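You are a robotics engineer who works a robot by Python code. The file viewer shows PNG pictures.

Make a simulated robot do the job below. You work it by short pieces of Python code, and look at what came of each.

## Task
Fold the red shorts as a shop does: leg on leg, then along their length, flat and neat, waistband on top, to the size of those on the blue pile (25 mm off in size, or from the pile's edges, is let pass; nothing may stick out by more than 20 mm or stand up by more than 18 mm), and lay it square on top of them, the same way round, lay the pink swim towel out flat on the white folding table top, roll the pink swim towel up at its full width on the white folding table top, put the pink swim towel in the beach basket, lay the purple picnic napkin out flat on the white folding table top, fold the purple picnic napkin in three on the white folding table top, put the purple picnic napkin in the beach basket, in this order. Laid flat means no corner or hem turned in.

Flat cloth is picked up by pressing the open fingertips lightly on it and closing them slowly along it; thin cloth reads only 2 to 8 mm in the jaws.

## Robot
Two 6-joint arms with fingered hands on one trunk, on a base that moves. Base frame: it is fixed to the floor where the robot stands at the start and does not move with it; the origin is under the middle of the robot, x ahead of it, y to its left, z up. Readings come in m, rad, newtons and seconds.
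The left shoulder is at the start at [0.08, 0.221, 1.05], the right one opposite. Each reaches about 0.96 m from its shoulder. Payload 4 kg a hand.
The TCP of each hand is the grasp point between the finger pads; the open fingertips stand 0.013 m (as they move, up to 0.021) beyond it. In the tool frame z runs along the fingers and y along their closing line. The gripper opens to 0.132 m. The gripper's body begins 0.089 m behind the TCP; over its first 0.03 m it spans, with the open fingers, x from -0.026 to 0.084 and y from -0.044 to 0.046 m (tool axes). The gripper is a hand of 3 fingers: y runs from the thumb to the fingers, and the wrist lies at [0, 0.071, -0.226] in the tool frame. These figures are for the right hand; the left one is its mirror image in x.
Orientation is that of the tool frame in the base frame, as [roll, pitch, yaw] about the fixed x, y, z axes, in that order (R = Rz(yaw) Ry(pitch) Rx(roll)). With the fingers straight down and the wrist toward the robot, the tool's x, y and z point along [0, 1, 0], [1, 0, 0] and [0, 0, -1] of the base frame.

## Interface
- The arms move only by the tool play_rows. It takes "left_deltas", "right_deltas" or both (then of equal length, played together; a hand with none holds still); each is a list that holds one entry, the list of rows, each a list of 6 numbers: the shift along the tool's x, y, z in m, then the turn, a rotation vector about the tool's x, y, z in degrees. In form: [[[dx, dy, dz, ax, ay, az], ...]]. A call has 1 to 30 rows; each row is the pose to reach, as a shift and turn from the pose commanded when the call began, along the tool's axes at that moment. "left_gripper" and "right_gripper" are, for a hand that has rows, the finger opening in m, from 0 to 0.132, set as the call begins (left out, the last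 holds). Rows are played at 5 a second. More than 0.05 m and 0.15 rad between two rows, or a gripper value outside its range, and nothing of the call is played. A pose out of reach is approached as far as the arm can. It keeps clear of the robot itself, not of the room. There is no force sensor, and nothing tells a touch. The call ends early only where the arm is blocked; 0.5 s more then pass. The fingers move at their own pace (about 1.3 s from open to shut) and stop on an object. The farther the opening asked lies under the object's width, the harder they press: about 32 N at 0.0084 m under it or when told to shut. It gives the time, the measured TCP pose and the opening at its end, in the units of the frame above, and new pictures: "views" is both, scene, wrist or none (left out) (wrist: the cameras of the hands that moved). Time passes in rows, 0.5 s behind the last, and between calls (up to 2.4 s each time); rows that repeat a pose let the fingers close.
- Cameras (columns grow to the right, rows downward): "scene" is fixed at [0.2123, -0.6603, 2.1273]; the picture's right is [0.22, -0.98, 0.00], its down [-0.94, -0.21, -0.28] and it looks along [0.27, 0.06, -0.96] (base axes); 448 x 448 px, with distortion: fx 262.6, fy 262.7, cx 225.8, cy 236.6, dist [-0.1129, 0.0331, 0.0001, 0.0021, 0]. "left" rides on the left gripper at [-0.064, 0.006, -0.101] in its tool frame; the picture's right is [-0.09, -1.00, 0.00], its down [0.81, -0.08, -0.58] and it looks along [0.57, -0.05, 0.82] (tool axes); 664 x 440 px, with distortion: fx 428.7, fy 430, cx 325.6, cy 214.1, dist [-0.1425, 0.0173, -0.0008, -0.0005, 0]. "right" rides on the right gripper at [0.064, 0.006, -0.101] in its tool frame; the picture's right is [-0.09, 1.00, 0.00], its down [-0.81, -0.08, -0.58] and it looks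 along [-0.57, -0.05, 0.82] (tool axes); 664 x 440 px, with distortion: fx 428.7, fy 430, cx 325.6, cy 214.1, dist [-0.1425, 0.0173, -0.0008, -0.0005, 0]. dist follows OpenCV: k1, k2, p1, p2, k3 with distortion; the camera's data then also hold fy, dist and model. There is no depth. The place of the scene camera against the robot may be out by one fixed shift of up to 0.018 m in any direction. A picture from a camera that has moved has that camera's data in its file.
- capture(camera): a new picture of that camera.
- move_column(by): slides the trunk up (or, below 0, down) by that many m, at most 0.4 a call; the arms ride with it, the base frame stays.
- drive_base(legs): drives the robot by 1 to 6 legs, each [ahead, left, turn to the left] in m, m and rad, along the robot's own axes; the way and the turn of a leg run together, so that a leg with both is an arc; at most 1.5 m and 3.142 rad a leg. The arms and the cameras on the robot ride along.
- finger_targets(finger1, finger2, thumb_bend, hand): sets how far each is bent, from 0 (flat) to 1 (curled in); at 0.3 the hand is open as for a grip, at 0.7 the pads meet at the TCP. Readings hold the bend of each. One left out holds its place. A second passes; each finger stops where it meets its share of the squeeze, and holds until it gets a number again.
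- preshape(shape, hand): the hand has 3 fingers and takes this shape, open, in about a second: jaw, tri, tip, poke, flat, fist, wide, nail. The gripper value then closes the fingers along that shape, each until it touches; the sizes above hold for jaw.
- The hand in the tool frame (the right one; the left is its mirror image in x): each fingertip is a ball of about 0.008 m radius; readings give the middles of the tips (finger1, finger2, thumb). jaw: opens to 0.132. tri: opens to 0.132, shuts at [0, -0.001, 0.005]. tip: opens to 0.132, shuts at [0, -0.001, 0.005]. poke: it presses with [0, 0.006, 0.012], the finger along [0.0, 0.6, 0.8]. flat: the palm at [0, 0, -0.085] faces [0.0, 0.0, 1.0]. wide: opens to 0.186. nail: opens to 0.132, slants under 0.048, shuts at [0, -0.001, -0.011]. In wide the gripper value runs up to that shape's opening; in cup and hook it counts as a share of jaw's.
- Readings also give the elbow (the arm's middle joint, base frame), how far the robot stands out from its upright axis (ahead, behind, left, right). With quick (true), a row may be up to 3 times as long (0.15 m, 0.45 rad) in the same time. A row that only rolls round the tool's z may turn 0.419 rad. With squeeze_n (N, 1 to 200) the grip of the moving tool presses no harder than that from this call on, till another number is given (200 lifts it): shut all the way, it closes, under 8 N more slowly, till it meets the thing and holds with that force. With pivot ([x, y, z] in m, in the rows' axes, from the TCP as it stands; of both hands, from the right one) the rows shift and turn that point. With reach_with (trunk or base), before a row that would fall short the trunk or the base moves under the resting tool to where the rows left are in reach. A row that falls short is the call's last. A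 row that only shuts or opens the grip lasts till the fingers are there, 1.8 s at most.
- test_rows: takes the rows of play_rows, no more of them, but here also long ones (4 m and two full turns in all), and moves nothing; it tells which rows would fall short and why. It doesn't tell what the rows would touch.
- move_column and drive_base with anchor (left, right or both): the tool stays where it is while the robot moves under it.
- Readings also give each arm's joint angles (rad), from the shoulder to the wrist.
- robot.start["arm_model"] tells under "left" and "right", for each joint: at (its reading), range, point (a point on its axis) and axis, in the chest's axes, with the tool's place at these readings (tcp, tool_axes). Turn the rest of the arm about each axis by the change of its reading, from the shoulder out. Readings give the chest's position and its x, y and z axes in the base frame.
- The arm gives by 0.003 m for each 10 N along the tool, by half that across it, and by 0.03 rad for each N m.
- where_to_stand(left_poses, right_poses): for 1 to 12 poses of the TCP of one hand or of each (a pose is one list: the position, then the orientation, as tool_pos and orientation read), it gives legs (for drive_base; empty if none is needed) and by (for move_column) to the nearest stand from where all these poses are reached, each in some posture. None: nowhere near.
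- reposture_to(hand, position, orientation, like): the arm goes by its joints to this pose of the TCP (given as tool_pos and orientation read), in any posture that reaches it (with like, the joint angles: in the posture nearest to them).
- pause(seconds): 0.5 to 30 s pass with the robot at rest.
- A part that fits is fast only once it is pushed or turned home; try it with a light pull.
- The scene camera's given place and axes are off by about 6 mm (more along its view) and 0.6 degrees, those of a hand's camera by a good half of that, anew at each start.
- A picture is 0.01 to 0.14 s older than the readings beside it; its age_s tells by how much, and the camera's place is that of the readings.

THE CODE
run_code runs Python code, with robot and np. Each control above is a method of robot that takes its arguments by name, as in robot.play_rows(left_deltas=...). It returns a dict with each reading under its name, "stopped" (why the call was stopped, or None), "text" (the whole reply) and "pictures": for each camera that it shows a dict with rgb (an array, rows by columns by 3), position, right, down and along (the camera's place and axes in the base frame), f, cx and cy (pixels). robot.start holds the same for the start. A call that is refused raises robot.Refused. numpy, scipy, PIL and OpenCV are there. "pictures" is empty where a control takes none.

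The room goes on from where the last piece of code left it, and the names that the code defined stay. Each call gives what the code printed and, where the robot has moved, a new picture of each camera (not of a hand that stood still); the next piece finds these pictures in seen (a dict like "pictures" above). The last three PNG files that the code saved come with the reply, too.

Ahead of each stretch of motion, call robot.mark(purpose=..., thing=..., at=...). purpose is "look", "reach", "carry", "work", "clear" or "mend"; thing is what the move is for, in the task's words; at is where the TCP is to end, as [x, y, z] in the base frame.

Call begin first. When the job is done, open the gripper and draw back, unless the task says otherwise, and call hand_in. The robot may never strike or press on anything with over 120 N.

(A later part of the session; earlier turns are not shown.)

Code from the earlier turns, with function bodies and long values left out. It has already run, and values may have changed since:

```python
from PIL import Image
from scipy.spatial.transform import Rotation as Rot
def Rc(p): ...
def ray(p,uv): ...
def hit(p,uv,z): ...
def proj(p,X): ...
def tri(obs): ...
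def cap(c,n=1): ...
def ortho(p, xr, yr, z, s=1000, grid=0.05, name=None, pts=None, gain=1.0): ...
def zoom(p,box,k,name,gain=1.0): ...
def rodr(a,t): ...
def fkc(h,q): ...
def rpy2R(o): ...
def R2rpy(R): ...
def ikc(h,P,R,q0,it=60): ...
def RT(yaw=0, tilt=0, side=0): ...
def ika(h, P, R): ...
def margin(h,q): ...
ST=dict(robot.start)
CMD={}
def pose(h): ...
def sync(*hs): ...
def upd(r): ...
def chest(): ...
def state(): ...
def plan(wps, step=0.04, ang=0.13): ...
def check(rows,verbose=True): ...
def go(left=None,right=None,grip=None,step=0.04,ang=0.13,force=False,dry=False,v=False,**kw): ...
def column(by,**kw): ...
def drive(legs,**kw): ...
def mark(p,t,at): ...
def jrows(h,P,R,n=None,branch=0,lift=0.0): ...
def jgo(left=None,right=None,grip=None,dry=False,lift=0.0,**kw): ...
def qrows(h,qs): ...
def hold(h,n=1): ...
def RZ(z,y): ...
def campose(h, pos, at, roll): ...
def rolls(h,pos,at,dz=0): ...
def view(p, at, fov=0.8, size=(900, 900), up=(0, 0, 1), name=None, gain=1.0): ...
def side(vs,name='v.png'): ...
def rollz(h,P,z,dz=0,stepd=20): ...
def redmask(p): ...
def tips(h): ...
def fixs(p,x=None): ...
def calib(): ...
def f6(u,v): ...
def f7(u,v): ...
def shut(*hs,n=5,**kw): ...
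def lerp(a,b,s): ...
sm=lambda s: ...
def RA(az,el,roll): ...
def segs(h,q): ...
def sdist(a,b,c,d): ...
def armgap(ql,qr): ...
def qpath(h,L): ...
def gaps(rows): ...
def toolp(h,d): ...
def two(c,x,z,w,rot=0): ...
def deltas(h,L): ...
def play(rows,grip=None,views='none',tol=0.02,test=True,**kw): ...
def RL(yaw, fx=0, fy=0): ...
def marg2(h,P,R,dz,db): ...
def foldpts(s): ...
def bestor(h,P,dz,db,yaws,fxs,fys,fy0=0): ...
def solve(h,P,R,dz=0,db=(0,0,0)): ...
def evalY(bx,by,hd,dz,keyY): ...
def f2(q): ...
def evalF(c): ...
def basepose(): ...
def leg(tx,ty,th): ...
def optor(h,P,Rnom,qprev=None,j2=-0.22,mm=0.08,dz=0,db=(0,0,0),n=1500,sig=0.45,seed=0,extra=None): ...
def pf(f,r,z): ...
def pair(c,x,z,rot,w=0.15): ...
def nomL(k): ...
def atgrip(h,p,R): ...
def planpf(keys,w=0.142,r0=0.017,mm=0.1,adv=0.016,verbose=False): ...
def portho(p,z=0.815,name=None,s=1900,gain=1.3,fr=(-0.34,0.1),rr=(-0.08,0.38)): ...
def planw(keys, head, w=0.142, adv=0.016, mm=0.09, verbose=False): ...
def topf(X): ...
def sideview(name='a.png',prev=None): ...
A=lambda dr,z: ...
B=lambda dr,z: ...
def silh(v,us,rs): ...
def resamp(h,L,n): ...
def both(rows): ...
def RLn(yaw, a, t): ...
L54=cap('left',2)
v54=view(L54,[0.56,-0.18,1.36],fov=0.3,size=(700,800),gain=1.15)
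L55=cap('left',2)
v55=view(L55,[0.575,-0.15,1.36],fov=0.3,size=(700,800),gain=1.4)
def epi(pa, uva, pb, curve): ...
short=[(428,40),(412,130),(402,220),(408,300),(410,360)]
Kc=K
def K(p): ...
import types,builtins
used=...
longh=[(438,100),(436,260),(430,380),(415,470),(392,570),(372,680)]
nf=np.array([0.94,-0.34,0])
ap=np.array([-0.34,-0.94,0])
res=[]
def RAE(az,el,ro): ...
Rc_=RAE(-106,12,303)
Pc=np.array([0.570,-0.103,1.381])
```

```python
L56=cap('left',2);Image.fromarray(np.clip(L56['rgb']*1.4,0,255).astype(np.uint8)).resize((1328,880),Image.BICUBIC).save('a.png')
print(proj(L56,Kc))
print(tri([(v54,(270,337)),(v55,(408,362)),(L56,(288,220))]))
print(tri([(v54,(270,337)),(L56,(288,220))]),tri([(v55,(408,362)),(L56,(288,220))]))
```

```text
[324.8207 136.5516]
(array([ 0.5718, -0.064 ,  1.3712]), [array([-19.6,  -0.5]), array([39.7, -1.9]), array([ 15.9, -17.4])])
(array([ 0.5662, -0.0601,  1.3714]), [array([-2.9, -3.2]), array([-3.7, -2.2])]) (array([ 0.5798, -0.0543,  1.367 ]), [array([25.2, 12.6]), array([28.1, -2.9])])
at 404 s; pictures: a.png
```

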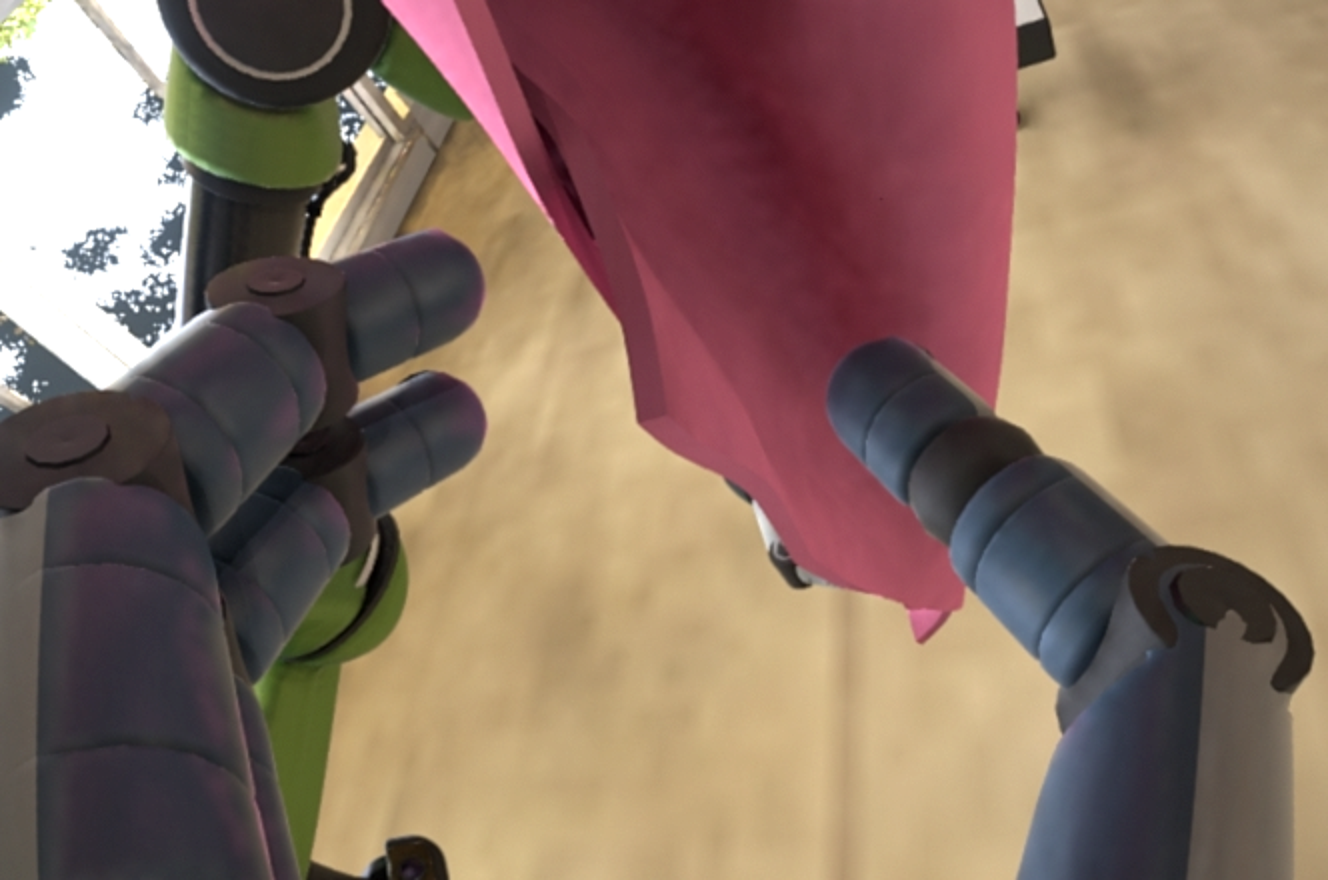

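```python
ims=[];PP=[]
for i in range(6):
    upd(robot.pause(seconds=0.5));p=cap('left',1);PP.append(p);ims.append(np.clip(p['rgb'][60:340,180:500]*1.4,0,255).astype(np.uint8))
Image.fromarray(np.vstack([np.hstack(ims[:3]),np.hstack(ims[3:])])).resize((1440,840),Image.BICUBIC).save('a.png')
```

```text
at 408 s; pictures: scene, a.png
```

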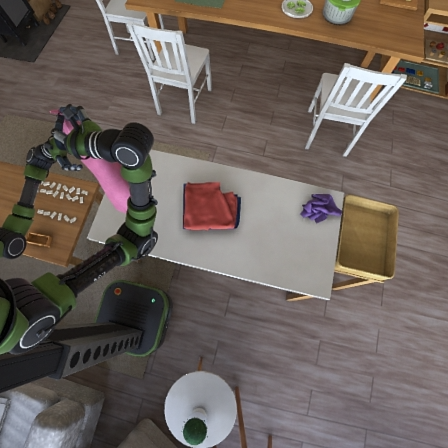

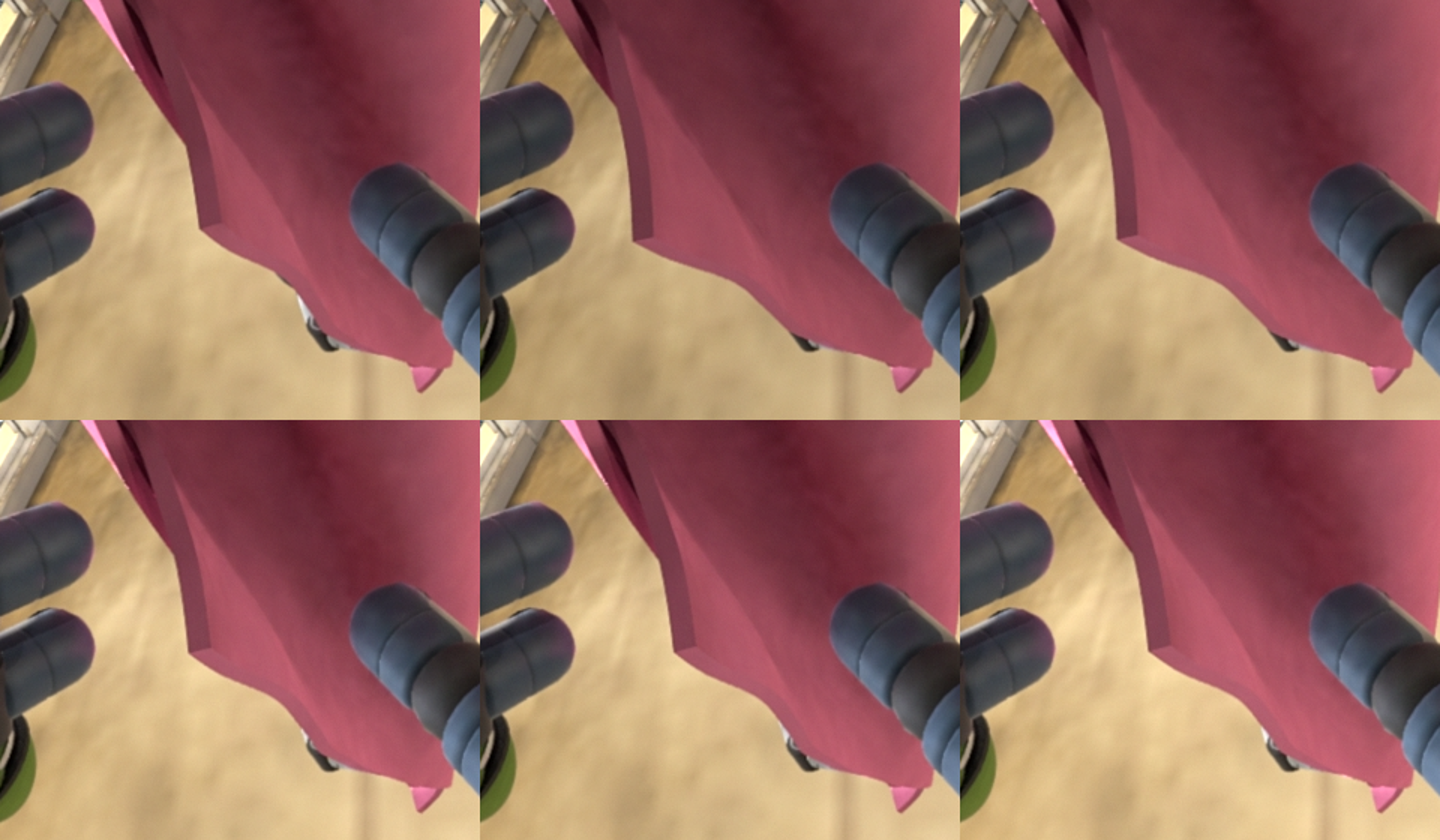

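```python
p=PP[-1];Kc=hit(p,(305,215),1.3715);print(Kc,np.linalg.norm(Kc-p['position']),toolp('left',Kc) if 'toolp' in globals() else '')
for uv,z in [((400-20,270),1.416)]: print(hit(p,(365,255),1.41))
print(pose('left')[1].T@(Kc-pose('left')[0]))
```

```text
[ 0.573  -0.0597  1.3715] 0.11607808397669886 [-0.0114 -1.1802  2.1597]
[ 0.573 -0.071  1.41 ]
[ 0.0041  0.0064 -0.0067]
at 408 s; pictures: none, as the robot has not moved
```

```python
go(left=[np.array([0.572,-0.0745,1.378])],step=0.004)
play({'left':hold('left',7)},grip={'left':0.0},squeeze_n=14)
state();print(ST['left_fingertips'])
L57=cap('left',1);Image.fromarray(np.clip(L57['rgb']*1.4,0,255).astype(np.uint8)).save('a.png')
```

```text
left [ 0.5693 -0.0762  1.3792] err [-0.0027 -0.0017  0.0012] rot err 0.2 w 0.0 q [-0.09  0.3   0.    1.54  2.02 -1.03  2.83]
right [ 0.5569 -0.1817  1.6219] err [-0.0031 -0.0017  0.0019] rot err 0.4 w 0.0 q [ 0.36  0.75  0.    2.07  1.98 -1.81  1.36]
base [-0.002, -0.033, -0.002] chest [0.0062, -0.0349, 1.5896] t 411.7
[[-0.0119, 0.0052, 0.0056], [0.0122, 0.0034, 0.0069], [-0.0001, -0.0086, 0.0051]]
at 412 s; pictures: scene, left, a.png
```

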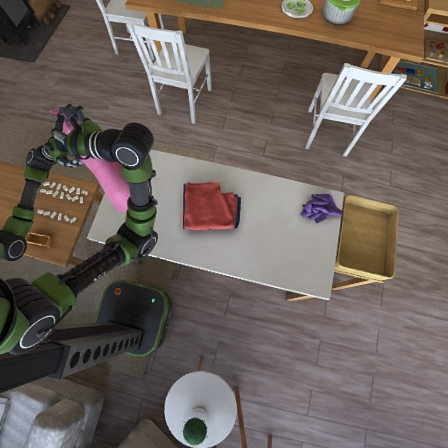

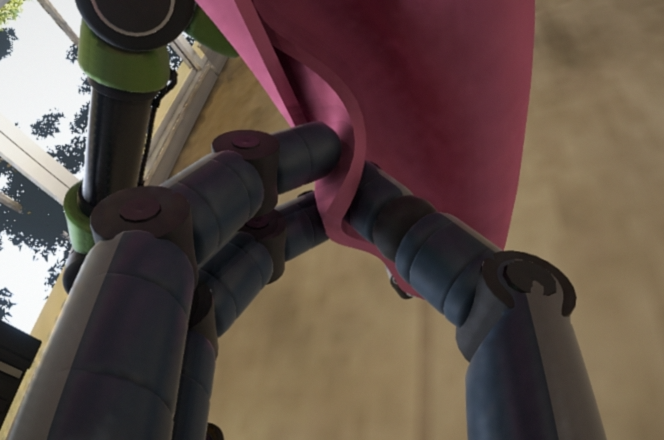

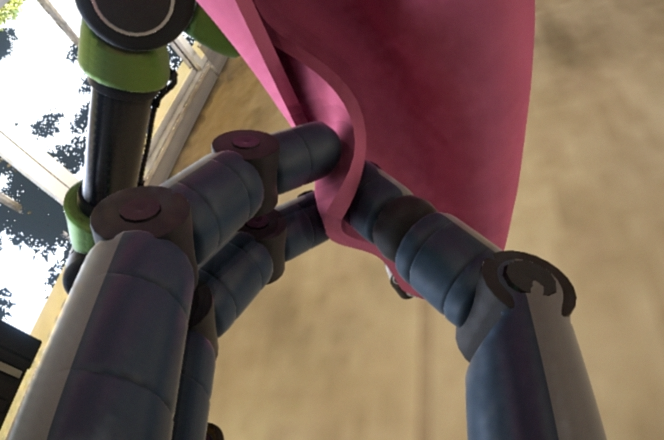

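```python
def arc2(c0,c1,a0,a1,d0,d1,n):
    out=[]
    for k in range(1,n+1):
        t=k/n;s=t*t*(3-2*t)*0.5+0.5*t;c=c0*(1-s)+c1*s
        u=a0*(1-s)+a1*s;u/=np.linalg.norm(u);d=d0*(1-s)+d1*s-0.012*np.sin(np.pi*s)
        out.append((c+u*d/2,c-u*d/2,s))
    return out
def slerp(R0,R1,s): return R0@Rot.from_rotvec(Rot.from_matrix(R0.T@R1).as_rotvec()*s).as_matrix()
PL0,PR0=CMD['left'][0],CMD['right'][0];d0=np.linalg.norm(PL0-PR0)
for RLh,RRh in [(RLn(130,-65,55),RLn(-110,65,55)),(RLn(120,-70,55),RLn(-105,70,60))]:
    A2=arc2((PL0+PR0)/2,np.array([0.52,-0.075,1.5]),(PL0-PR0)/d0,np.array([0,1.,0]),d0,0.258,18)
    rows={'left':[(a,slerp(CMD['left'][1],RLh,s)) for a,b,s in A2],'right':[(b,slerp(CMD['right'][1],RRh,s)) for a,b,s in A2]}
    check(rows);print(gaps(rows).round(2))
```

```text
chk left n 18 margin -0.06 elbowz 1.23 jump 0.06 qend [ 0.19  0.43  0.    2.4   1.2  -1.38  3.06] BAD [(9, [0.13, 0.31, 0.0, 2.07, 1.51, -1.18, 3.01]), (10, [0.15, 0.32, 0.0, 2.13, 1.46, -1.2, 3.02]), (11, [0.17, 0.34, 0.0, 2.18, 1.41, -1.23, 3.04])]
chk right n 18 margin 0.21 elbowz 1.27 jump 0.09 qend [ 0.42  0.5   0.    2.24  1.64 -1.51  2.66]  []
[0.2  0.2  0.2  0.2  0.19 0.19 0.19 0.19 0.19 0.19 0.19 0.19 0.19 0.19 0.19 0.2  0.2  0.2 ]
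chk left n 18 margin 0.07 elbowz 1.24 jump 0.06 qend [ 0.21  0.46  0.    2.32  1.36 -1.41  2.93]  []
chk right n 18 margin 0.21 elbowz 1.27 jump 0.08 qend [ 0.43  0.48  0.    2.17  1.78 -1.48  2.57]  []
[0.2  0.2  0.2  0.2  0.19 0.19 0.19 0.19 0.19 0.19 0.19 0.19 0.19 0.19 0.19 0.2  0.2  0.2 ]
at 412 s; pictures: none, as the robot has not moved
```

```python
RLh,RRh=RLn(115,-70,55),RLn(-105,70,60)
A2=arc2((PL0+PR0)/2,np.array([0.52,-0.075,1.5]),(PL0-PR0)/d0,np.array([0,1.,0]),d0,0.256,18)
rows={'left':[(a,slerp(CMD['left'][1],RLh,s)) for a,b,s in A2],'right':[(b,slerp(CMD['right'][1],RRh,s)) for a,b,s in A2]}
assert check(rows)
mark('work','pink swim towel',rows['left'][-1][0])
play(rows);state();print(ST['left_fingertips'],ST['right_fingertips'])
```

```text
chk left n 18 margin 0.13 elbowz 1.24 jump 0.06 qend [ 0.21  0.47  0.    2.3   1.42 -1.42  2.84]  []
chk right n 18 margin 0.21 elbowz 1.27 jump 0.08 qend [ 0.43  0.48  0.    2.17  1.77 -1.48  2.57]  []
left [0.5162 0.0528 1.4996] err [-0.0038 -0.0002 -0.0004] rot err 0.3 w 0.0 q [ 0.21  0.45  0.    2.32  1.43 -1.42  2.84]
right [ 0.5176 -0.204   1.5005] err [-0.0024 -0.001   0.0005] rot err 0.4 w 0.0 q [ 0.44  0.46  0.    2.19  1.78 -1.48  2.57]
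base [-0.002, -0.033, -0.002] chest [0.0056, -0.0343, 1.5896] t 416.5
[[-0.0123, 0.0069, 0.0064], [0.0128, 0.003, 0.0059], [-0.0007, -0.0068, 0.005]] [[0.0112, 0.0041, 0.0045], [-0.0122, 0.0061, 0.0047], [-0.0005, -0.0087, 0.0044]]
at 417 s; pictures: scene, right, left
```

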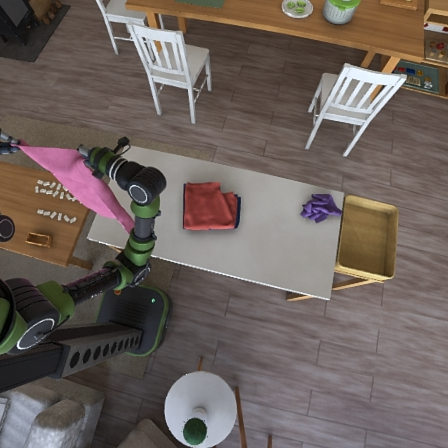

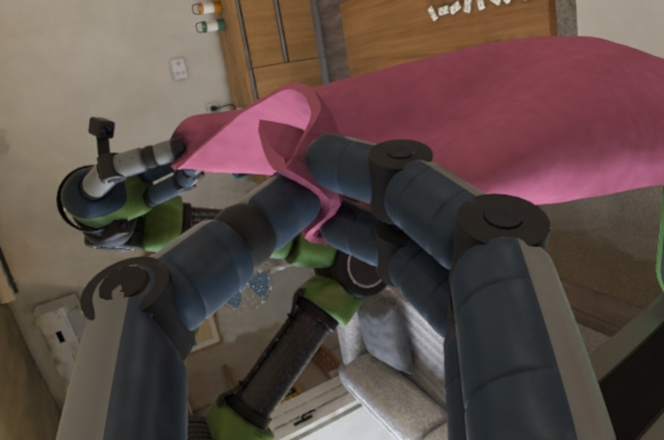

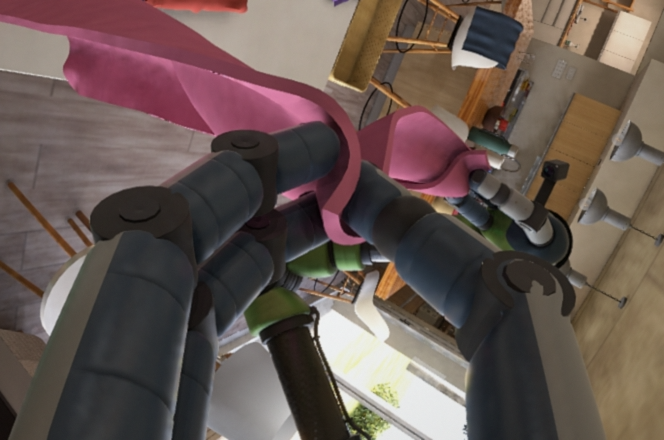

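```python
L58=cap('left',1);R58=cap('right',1);S58=fixs(cap('scene',2))
vl=view(L58,[0.52,-0.12,1.33],fov=0.6,size=(500,760),gain=1.3);vr=view(R58,[0.52,-0.03,1.33],fov=0.6,size=(500,760),gain=1.3)
side([vl['rgb'],vr['rgb']],'a.png')
vs=view(S58,[0.52,-0.075,1.22],fov=0.6,size=(700,760),gain=1.2,name='b.png')
print(L58['position'],R58['position'])
```

```text
[0.5471 0.1586 1.5496] [ 0.5479 -0.3092  1.5514]
at 420 s; pictures: a.png, b.png
```

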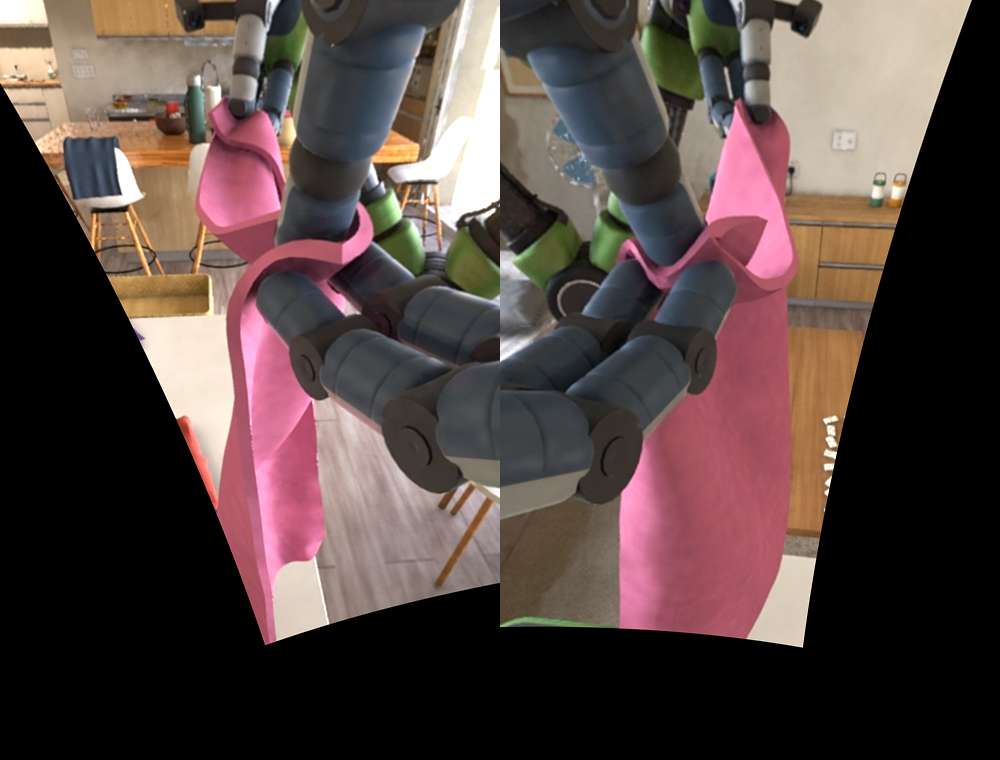

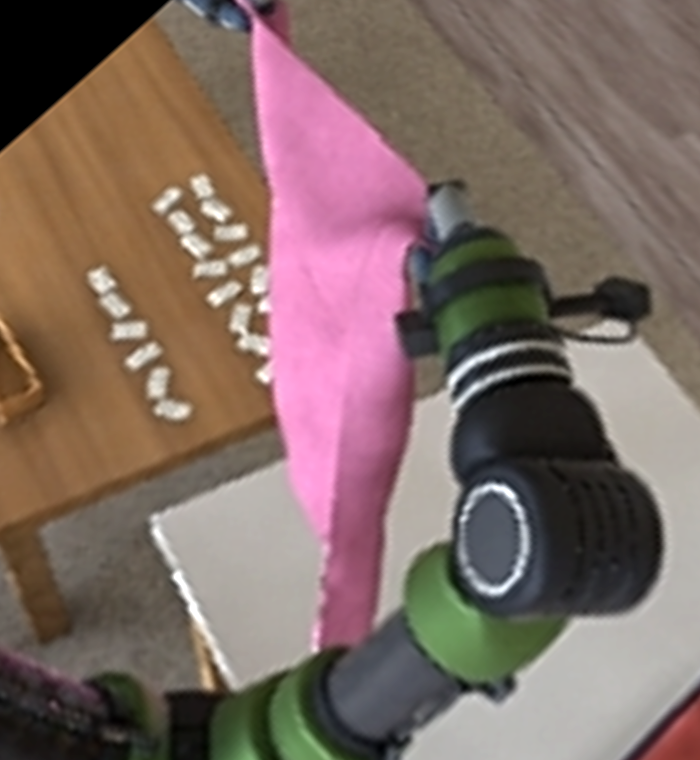

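```python
Pq=np.array([0.55,-0.215,1.46])
for yaw in range(-105,121,15):
    out=[]
    for a in range(-20,101,10):
        for t in range(30,111,10):
            q,m=solve('right',Pq,RLn(yaw,a,t))
            if m>0.12 and q[1]>-0.3: out.append((t+0.2*abs(a-50),a,t,q.round(2),round(m,2)))
    out.sort(key=lambda o:o[0]);print(yaw,out[0][1:] if out else None,len(out))
```

```text
-105 (60, 30, array([ 0.29,  0.67,  0.  ,  2.12,  1.39, -1.89,  2.63]), np.float64(0.12)) 73
-90 (50, 40, array([ 0.33,  0.6 ,  0.  ,  2.16,  1.54, -1.85,  2.3 ]), np.float64(0.16)) 68
-75 (50, 50, array([ 0.37,  0.55,  0.  ,  2.14,  1.7 , -1.87,  1.98]), np.float64(0.14)) 58
-60 (50, 70, array([ 0.43,  0.42,  0.  ,  2.11,  1.86, -1.83,  1.47]), np.float64(0.18)) 41
-45 (40, 80, array([ 0.43,  0.33,  0.  ,  2.23,  1.69, -1.88,  1.02]), np.float64(0.13)) 16
-30 (40, 90, array([ 0.43,  0.27,  0.  ,  2.23,  1.62, -1.89,  0.64]), np.float64(0.12)) 9
-15 (40, 100, array([ 0.43,  0.2 ,  0.  ,  2.24,  1.52, -1.83,  0.25]), np.float64(0.17)) 5
0 (40, 100, array([ 0.42,  0.2 ,  0.  ,  2.29,  1.35, -1.86,  0.06]), np.float64(0.14)) 6
15 (40, 100, array([ 0.41,  0.2 ,  0.  ,  2.34,  1.18, -1.86, -0.14]), np.float64(0.15)) 6
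30 (40, 100, array([ 0.39,  0.18,  0.  ,  2.4 ,  1.  , -1.82, -0.35]), np.float64(0.17)) 5
45 (50, 100, array([ 0.42,  0.25,  0.  ,  2.3 ,  1.1 , -1.88, -0.52]), np.float64(0.12)) 9
60 (-20, 80, array([-0.56,  0.27,  0.  ,  2.36, -1.49, -1.81, -1.02]), np.float64(0.19)) 10
75 (-20, 70, array([-0.55,  0.33,  0.  ,  2.36, -1.52, -1.78, -1.39]), np.float64(0.21)) 15
90 (-20, 50, array([-0.49,  0.5 ,  0.  ,  2.33, -1.43, -1.87, -1.95]), np.float64(0.14)) 18
105 (-20, 40, array([-0.45,  0.56,  0.  ,  2.32, -1.31, -1.87, -2.27]), np.float64(0.14)) 25
120 (-10, 40, array([-0.39,  0.51,  0.  ,  2.42, -1.06, -1.8 , -2.4 ]), np.float64(0.14)) 32
at 420 s; pictures: none, as the robot has not moved
```

```python
def bestlean(h,P,yaw,dz=0,db=(0,0,0),a0=50,mm=0.12,ts=range(10,111,10),As=range(-20,101,10)):
    out=[]
    for a in As:
        for t in ts:
            q,m=solve(h,np.array(P,float),RLn(yaw,a,t),dz,db)
            if m>mm and q[1]>-0.3: out.append((t+0.2*abs(a-a0),a,t,q.round(2),round(m,2)))
    out.sort(key=lambda o:o[0]);return (out[0][1:] if out else None,len(out))
for nm,P,dz,db in [('out',[0.64,-0.215,1.40],0,(0,0,0)),('edge',[0.36,-0.215,1.28],0,(-0.12,0,0)),('mid',[0.65,-0.215,1.0],-0.1,(-0.0,0,0)),('far',[0.95,-0.215,0.82],-0.35,(0.11,0,0))]:
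    print(nm)
    for yaw in (-60,-30,0,30,60,90): print('  ',yaw,bestlean('right',P,yaw,dz,db,a0=30))
```

```text
out
   -60 ((30, 60, array([ 0.28,  0.46,  0.  ,  2.02,  1.32, -1.88,  1.23]), np.float64(0.13)), 46)
   -30 ((30, 80, array([ 0.3 ,  0.35,  0.  ,  2.07,  1.2 , -1.86,  0.5 ]), np.float64(0.14)), 28)
   0 ((30, 90, array([ 0.27,  0.27,  0.  ,  2.14,  0.91, -1.78, -0.04]), np.float64(0.23)), 22)
   30 ((10, 80, array([-0.08,  0.27,  0.  ,  2.32, -0.16, -1.85, -0.39]), np.float64(0.16)), 27)
   60 ((10, 70, array([-0.16,  0.33,  0.  ,  2.29, -0.53, -1.85, -0.91]), np.float64(0.16)), 38)
   90 ((10, 50, array([-0.2 ,  0.47,  0.  ,  2.21, -0.75, -1.87, -1.58]), np.float64(0.14)), 59)
edge
   -60 ((30, 70, array([ 0.47, -0.18,  0.  ,  2.31,  1.42, -1.84,  0.75]), np.float64(0.17)), 9)
   -30 ((30, 80, array([ 0.47, -0.21,  0.  ,  2.33,  1.2 , -1.88,  0.16]), np.float64(0.13)), 3)
   0 ((30, 80, array([ 0.4 , -0.23,  0.  ,  2.42,  0.84, -1.86, -0.24]), np.float64(0.14)), 4)
   30 ((40, 90, array([ 0.46, -0.25,  0.  ,  2.34,  0.85, -1.71, -0.78]), np.float64(0.22)), 4)
   60 ((-10, 70, array([-0.59, -0.23,  0.  ,  2.43, -1.14, -1.81, -0.55]), np.float64(0.14)), 11)
   90 ((-10, 50, array([-0.54, -0.11,  0.  ,  2.44, -1.2 , -1.79, -1.34]), np.float64(0.12)), 20)
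mid
   -60 ((0, 20, array([ 0.04,  0.42,  0.  ,  1.46,  0.63, -1.89,  1.1 ]), np.float64(0.12)), 68)
   -30 ((20, 40, array([ 0.1 ,  0.3 ,  0.  ,  1.57,  0.58, -1.88,  0.41]), np.float64(0.13)), 55)
   0 ((30, 50, array([ 0.12,  0.26,  0.  ,  1.59,  0.42, -1.84, -0.15]), np.float64(0.16)), 54)
   30 ((20, 40, array([-0.04,  0.29,  0.  ,  1.63, -0.11, -1.88, -0.48]), np.float64(0.13)), 65)
   60 ((30, 30, array([-0.08,  0.35,  0.  ,  1.57, -0.36, -1.85, -0.99]), np.float64(0.16)), 89)
   90 ((30, 10, array([-0.17,  0.47,  0.  ,  1.4 , -0.65, -1.78, -1.51]), np.float64(0.22)), 132)
far
   -60 ((20, 30, array([ 0.09,  1.12,  0.  ,  0.31,  0.77, -1.48,  0.68]), np.float64(0.27)), 46)
   -30 ((20, 40, array([ 0.07,  0.98,  0.  ,  0.61,  0.55, -1.62,  0.28]), np.float64(0.38)), 44)
   0 ((30, 40, array([ 0.06,  1.15,  0.  ,  0.29,  0.31, -1.57, -0.2 ]), np.float64(0.26)), 50)
   30 ((30, 40, array([ 0.01,  1.  ,  0.  ,  0.61, -0.  , -1.61, -0.53]), np.float64(0.4)), 54)
   60 ((30, 30, array([-0.06,  1.08,  0.  ,  0.48, -0.34, -1.5 , -0.88]), np.float64(0.44)), 64)
   90 ((30, 20, array([-0.1 ,  1.12,  0.  ,  0.39, -0.57, -1.32, -1.27]), np.float64(0.35)), 72)
at 420 s; pictures: none, as the robot has not moved
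```

```python
cy=-0.075;w2=0.131
RLh2=RLn(120,-55,55)
WL=[(np.array([0.59,cy+0.128,1.455]),slerp(CMD['left'][1],RLh2,0.5)),(np.array([0.64,cy+0.13,1.41]),RLh2),(np.array([0.64,cy+w2,1.40]),RLh2)]
WR=[(np.array([0.59,cy-0.128,1.455]),RLn(-65,52,72)),(np.array([0.64,cy-0.13,1.41]),RLn(-30,36,86)),(np.array([0.64,cy-w2,1.40]),RLn(5,28,90))]
rows=plan({'left':WL,'right':WR},0.02,0.11);assert check(rows);print(gaps(rows).min())
mark('work','pink swim towel',WR[-1][0])
play(rows);upd(robot.pause(seconds=0.5));state();print(ST['left_fingertips'],ST['right_fingertips'])
L58=cap('left',1);S58=fixs(cap('scene',2))
vl=view(L58,[0.64,-0.12,1.25],fov=0.6,size=(500,760),gain=1.3)
vs=view(S58,[0.64,-0.075,1.12],fov=0.7,size=(700,760),gain=1.2)
side([vl['rgb'],vs['rgb']],'a.png')
```

```text
chk left n 25 margin 0.19 elbowz 1.25 jump 0.03 qend [ 0.13  0.38  0.    2.    1.32 -1.22  2.33]  []
chk right n 25 margin 0.16 elbowz 1.23 jump 0.13 qend [ 0.22  0.25  0.    2.19  0.77 -1.75 -0.09]  []
0.1954815607038044
left [0.6359 0.0545 1.4002] err [-0.0041 -0.0015  0.0002] rot err 0.1 w 0.0 q [ 0.13  0.36  0.    2.02  1.31 -1.22  2.34]
right [ 0.6379 -0.2059  1.4006] err [-0.0021  0.0001  0.0006] rot err 0.2 w 0.0 q [ 0.22  0.23  0.    2.2   0.78 -1.74 -0.1 ]
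base [-0.002, -0.033, -0.002] chest [0.0061, -0.0331, 1.5891] t 426.8
[[-0.0123, 0.0069, 0.0064], [0.0128, 0.003, 0.0059], [-0.0007, -0.0068, 0.005]] [[0.0123, 0.0056, 0.0054], [-0.0126, 0.0037, 0.0044], [-0.0005, -0.0087, 0.0044]]
at 428 s; pictures: scene, right, left, a.png
```

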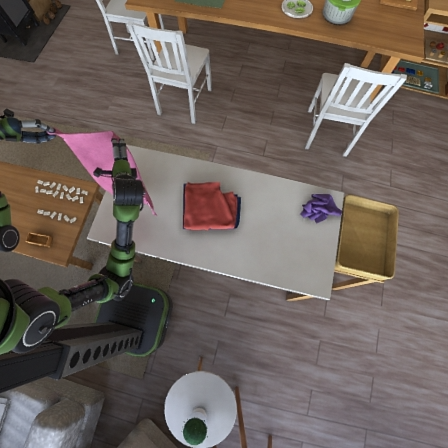

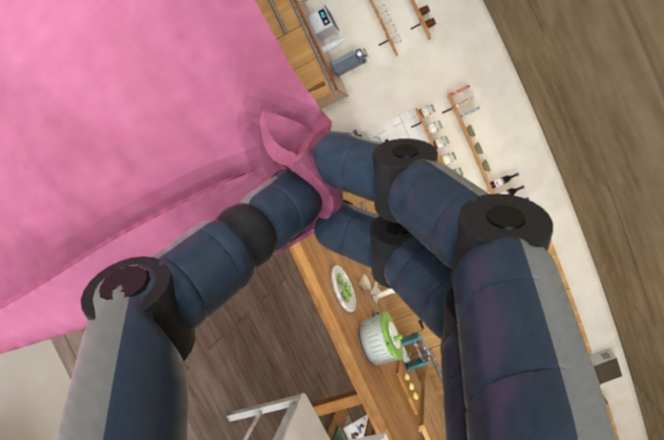

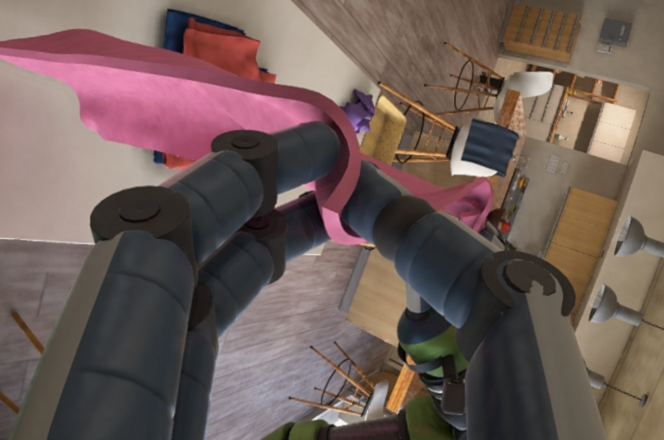

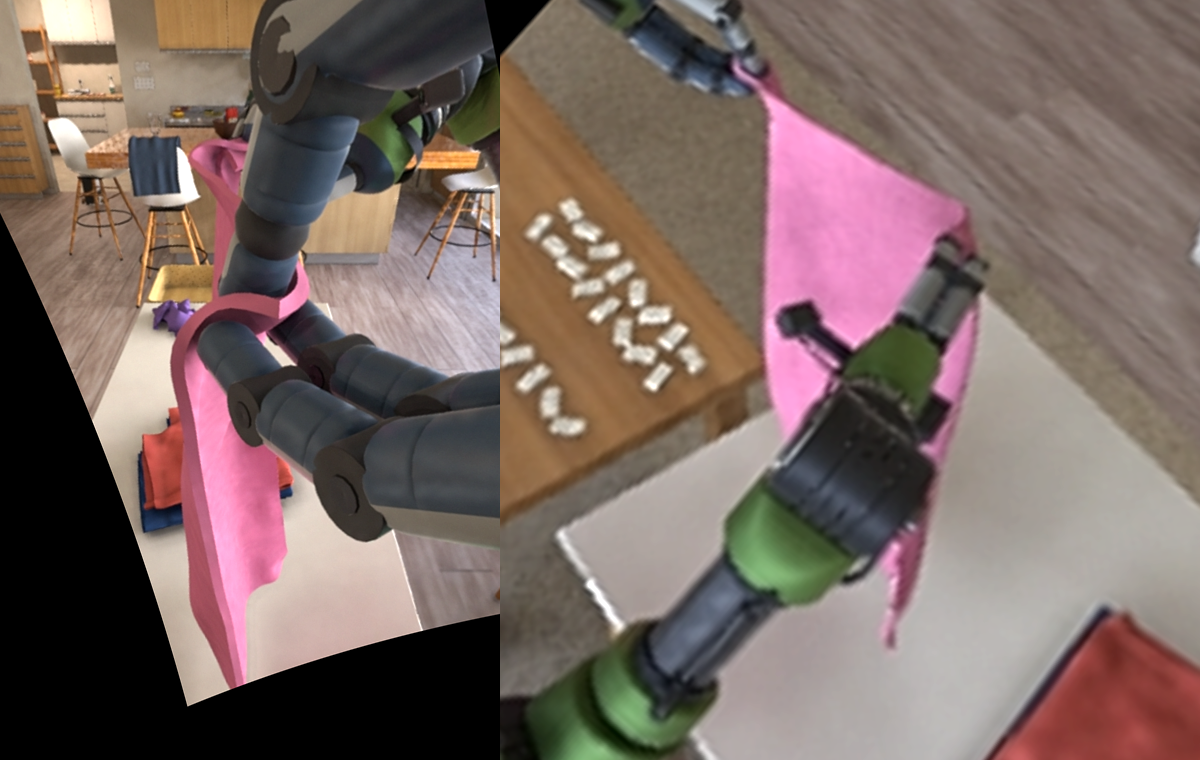

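```python
R58=cap('right',1);L58=cap('left',1);S58=fixs(cap('scene',2))
vr=view(R58,[0.66,-0.15,1.3],fov=0.35,size=(800,760),gain=1.2)
vl=view(L58,[0.64,-0.12,1.0],fov=0.5,size=(600,760),gain=1.3)
side([vr['rgb'],vl['rgb']],'a.png')
zoom(S58,(30,100,200,250),6,'b.png',1.2)
print(R58['position'],R58['along'],CMD['right'][1].round(2))
```

```text
[ 0.522  -0.2038  1.433 ] [ 0.9606 -0.0624 -0.2709] [[-0.43  0.18  0.88]
 [ 0.81 -0.34  0.47]
 [ 0.39  0.92  0.  ]]
at 428 s; pictures: a.png, b.png
```

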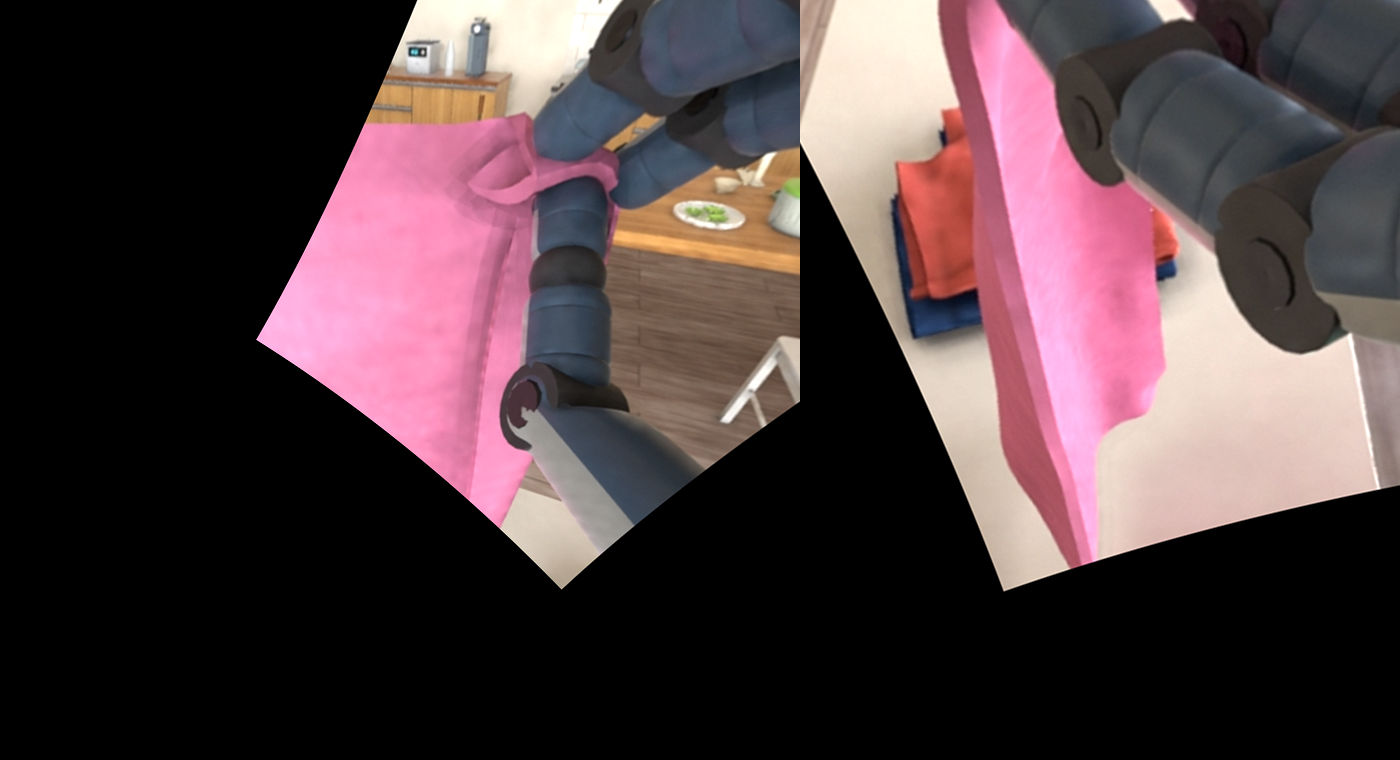

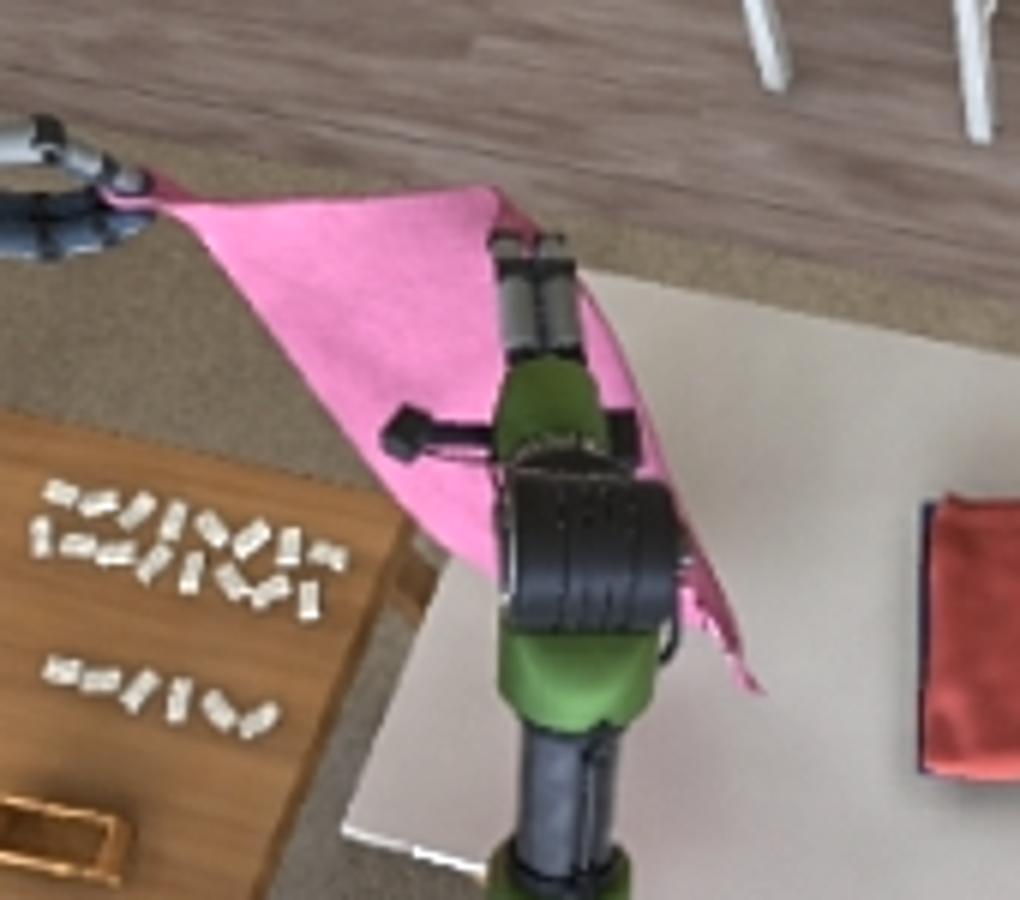

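```python
WL=[np.array([0.64,cy+w2,1.40]),np.array([0.64,cy+w2+0.002,1.40])]
WR=[(np.array([0.64,cy-w2,1.40]),RLn(45,15,80)),(np.array([0.64,cy-w2-0.002,1.40]),RLn(88,5,55))]
rows=plan({'left':WL,'right':WR},0.02,0.11);assert check(rows);print(gaps(rows).min())
play(rows);upd(robot.pause(seconds=0.5));state();print(ST['left_fingertips'],ST['right_fingertips'])
L59=cap('left',1);S59=fixs(cap('scene',2));R59=cap('right',1)
vl=view(L59,[0.64,-0.12,1.1],fov=0.7,size=(500,760),gain=1.3)
vr=view(R59,[0.66,-0.15,1.36],fov=0.3,size=(800,760),gain=1.2)
side([vl['rgb'],vr['rgb']],'a.png')
zoom(S59,(30,100,200,250),6,'b.png',1.2)
```

```text
chk left n 18 margin 0.56 elbowz 1.25 jump 0.02 qend [ 0.13  0.38  0.    2.    1.32 -1.22  2.34]  []
chk right n 18 margin 0.15 elbowz 1.23 jump 0.11 qend [-0.26  0.41  0.    2.22 -0.85 -1.79 -1.48]  []
0.20155381512014137
left [0.6376 0.0559 1.4017] err [-0.0024 -0.0021  0.0017] rot err 0.2 w 0.0 q [ 0.13  0.36  0.    2.02  1.32 -1.22  2.34]
right [ 0.6377 -0.2081  1.4017] err [-0.0023 -0.0001  0.0017] rot err 0.1 w 0.0 q [-0.27  0.4   0.    2.24 -0.85 -1.79 -1.48]
base [-0.002, -0.033, -0.002] chest [0.006, -0.0323, 1.5895] t 433.1
[[-0.0123, 0.0069, 0.0064], [0.0128, 0.003, 0.0059], [-0.0007, -0.0068, 0.005]] [[0.0123, 0.0056, 0.0054], [-0.012, 0.0028, 0.0049], [-0.0005, -0.0087, 0.0044]]
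at 434 s; pictures: scene, right, a.png, b.png
```

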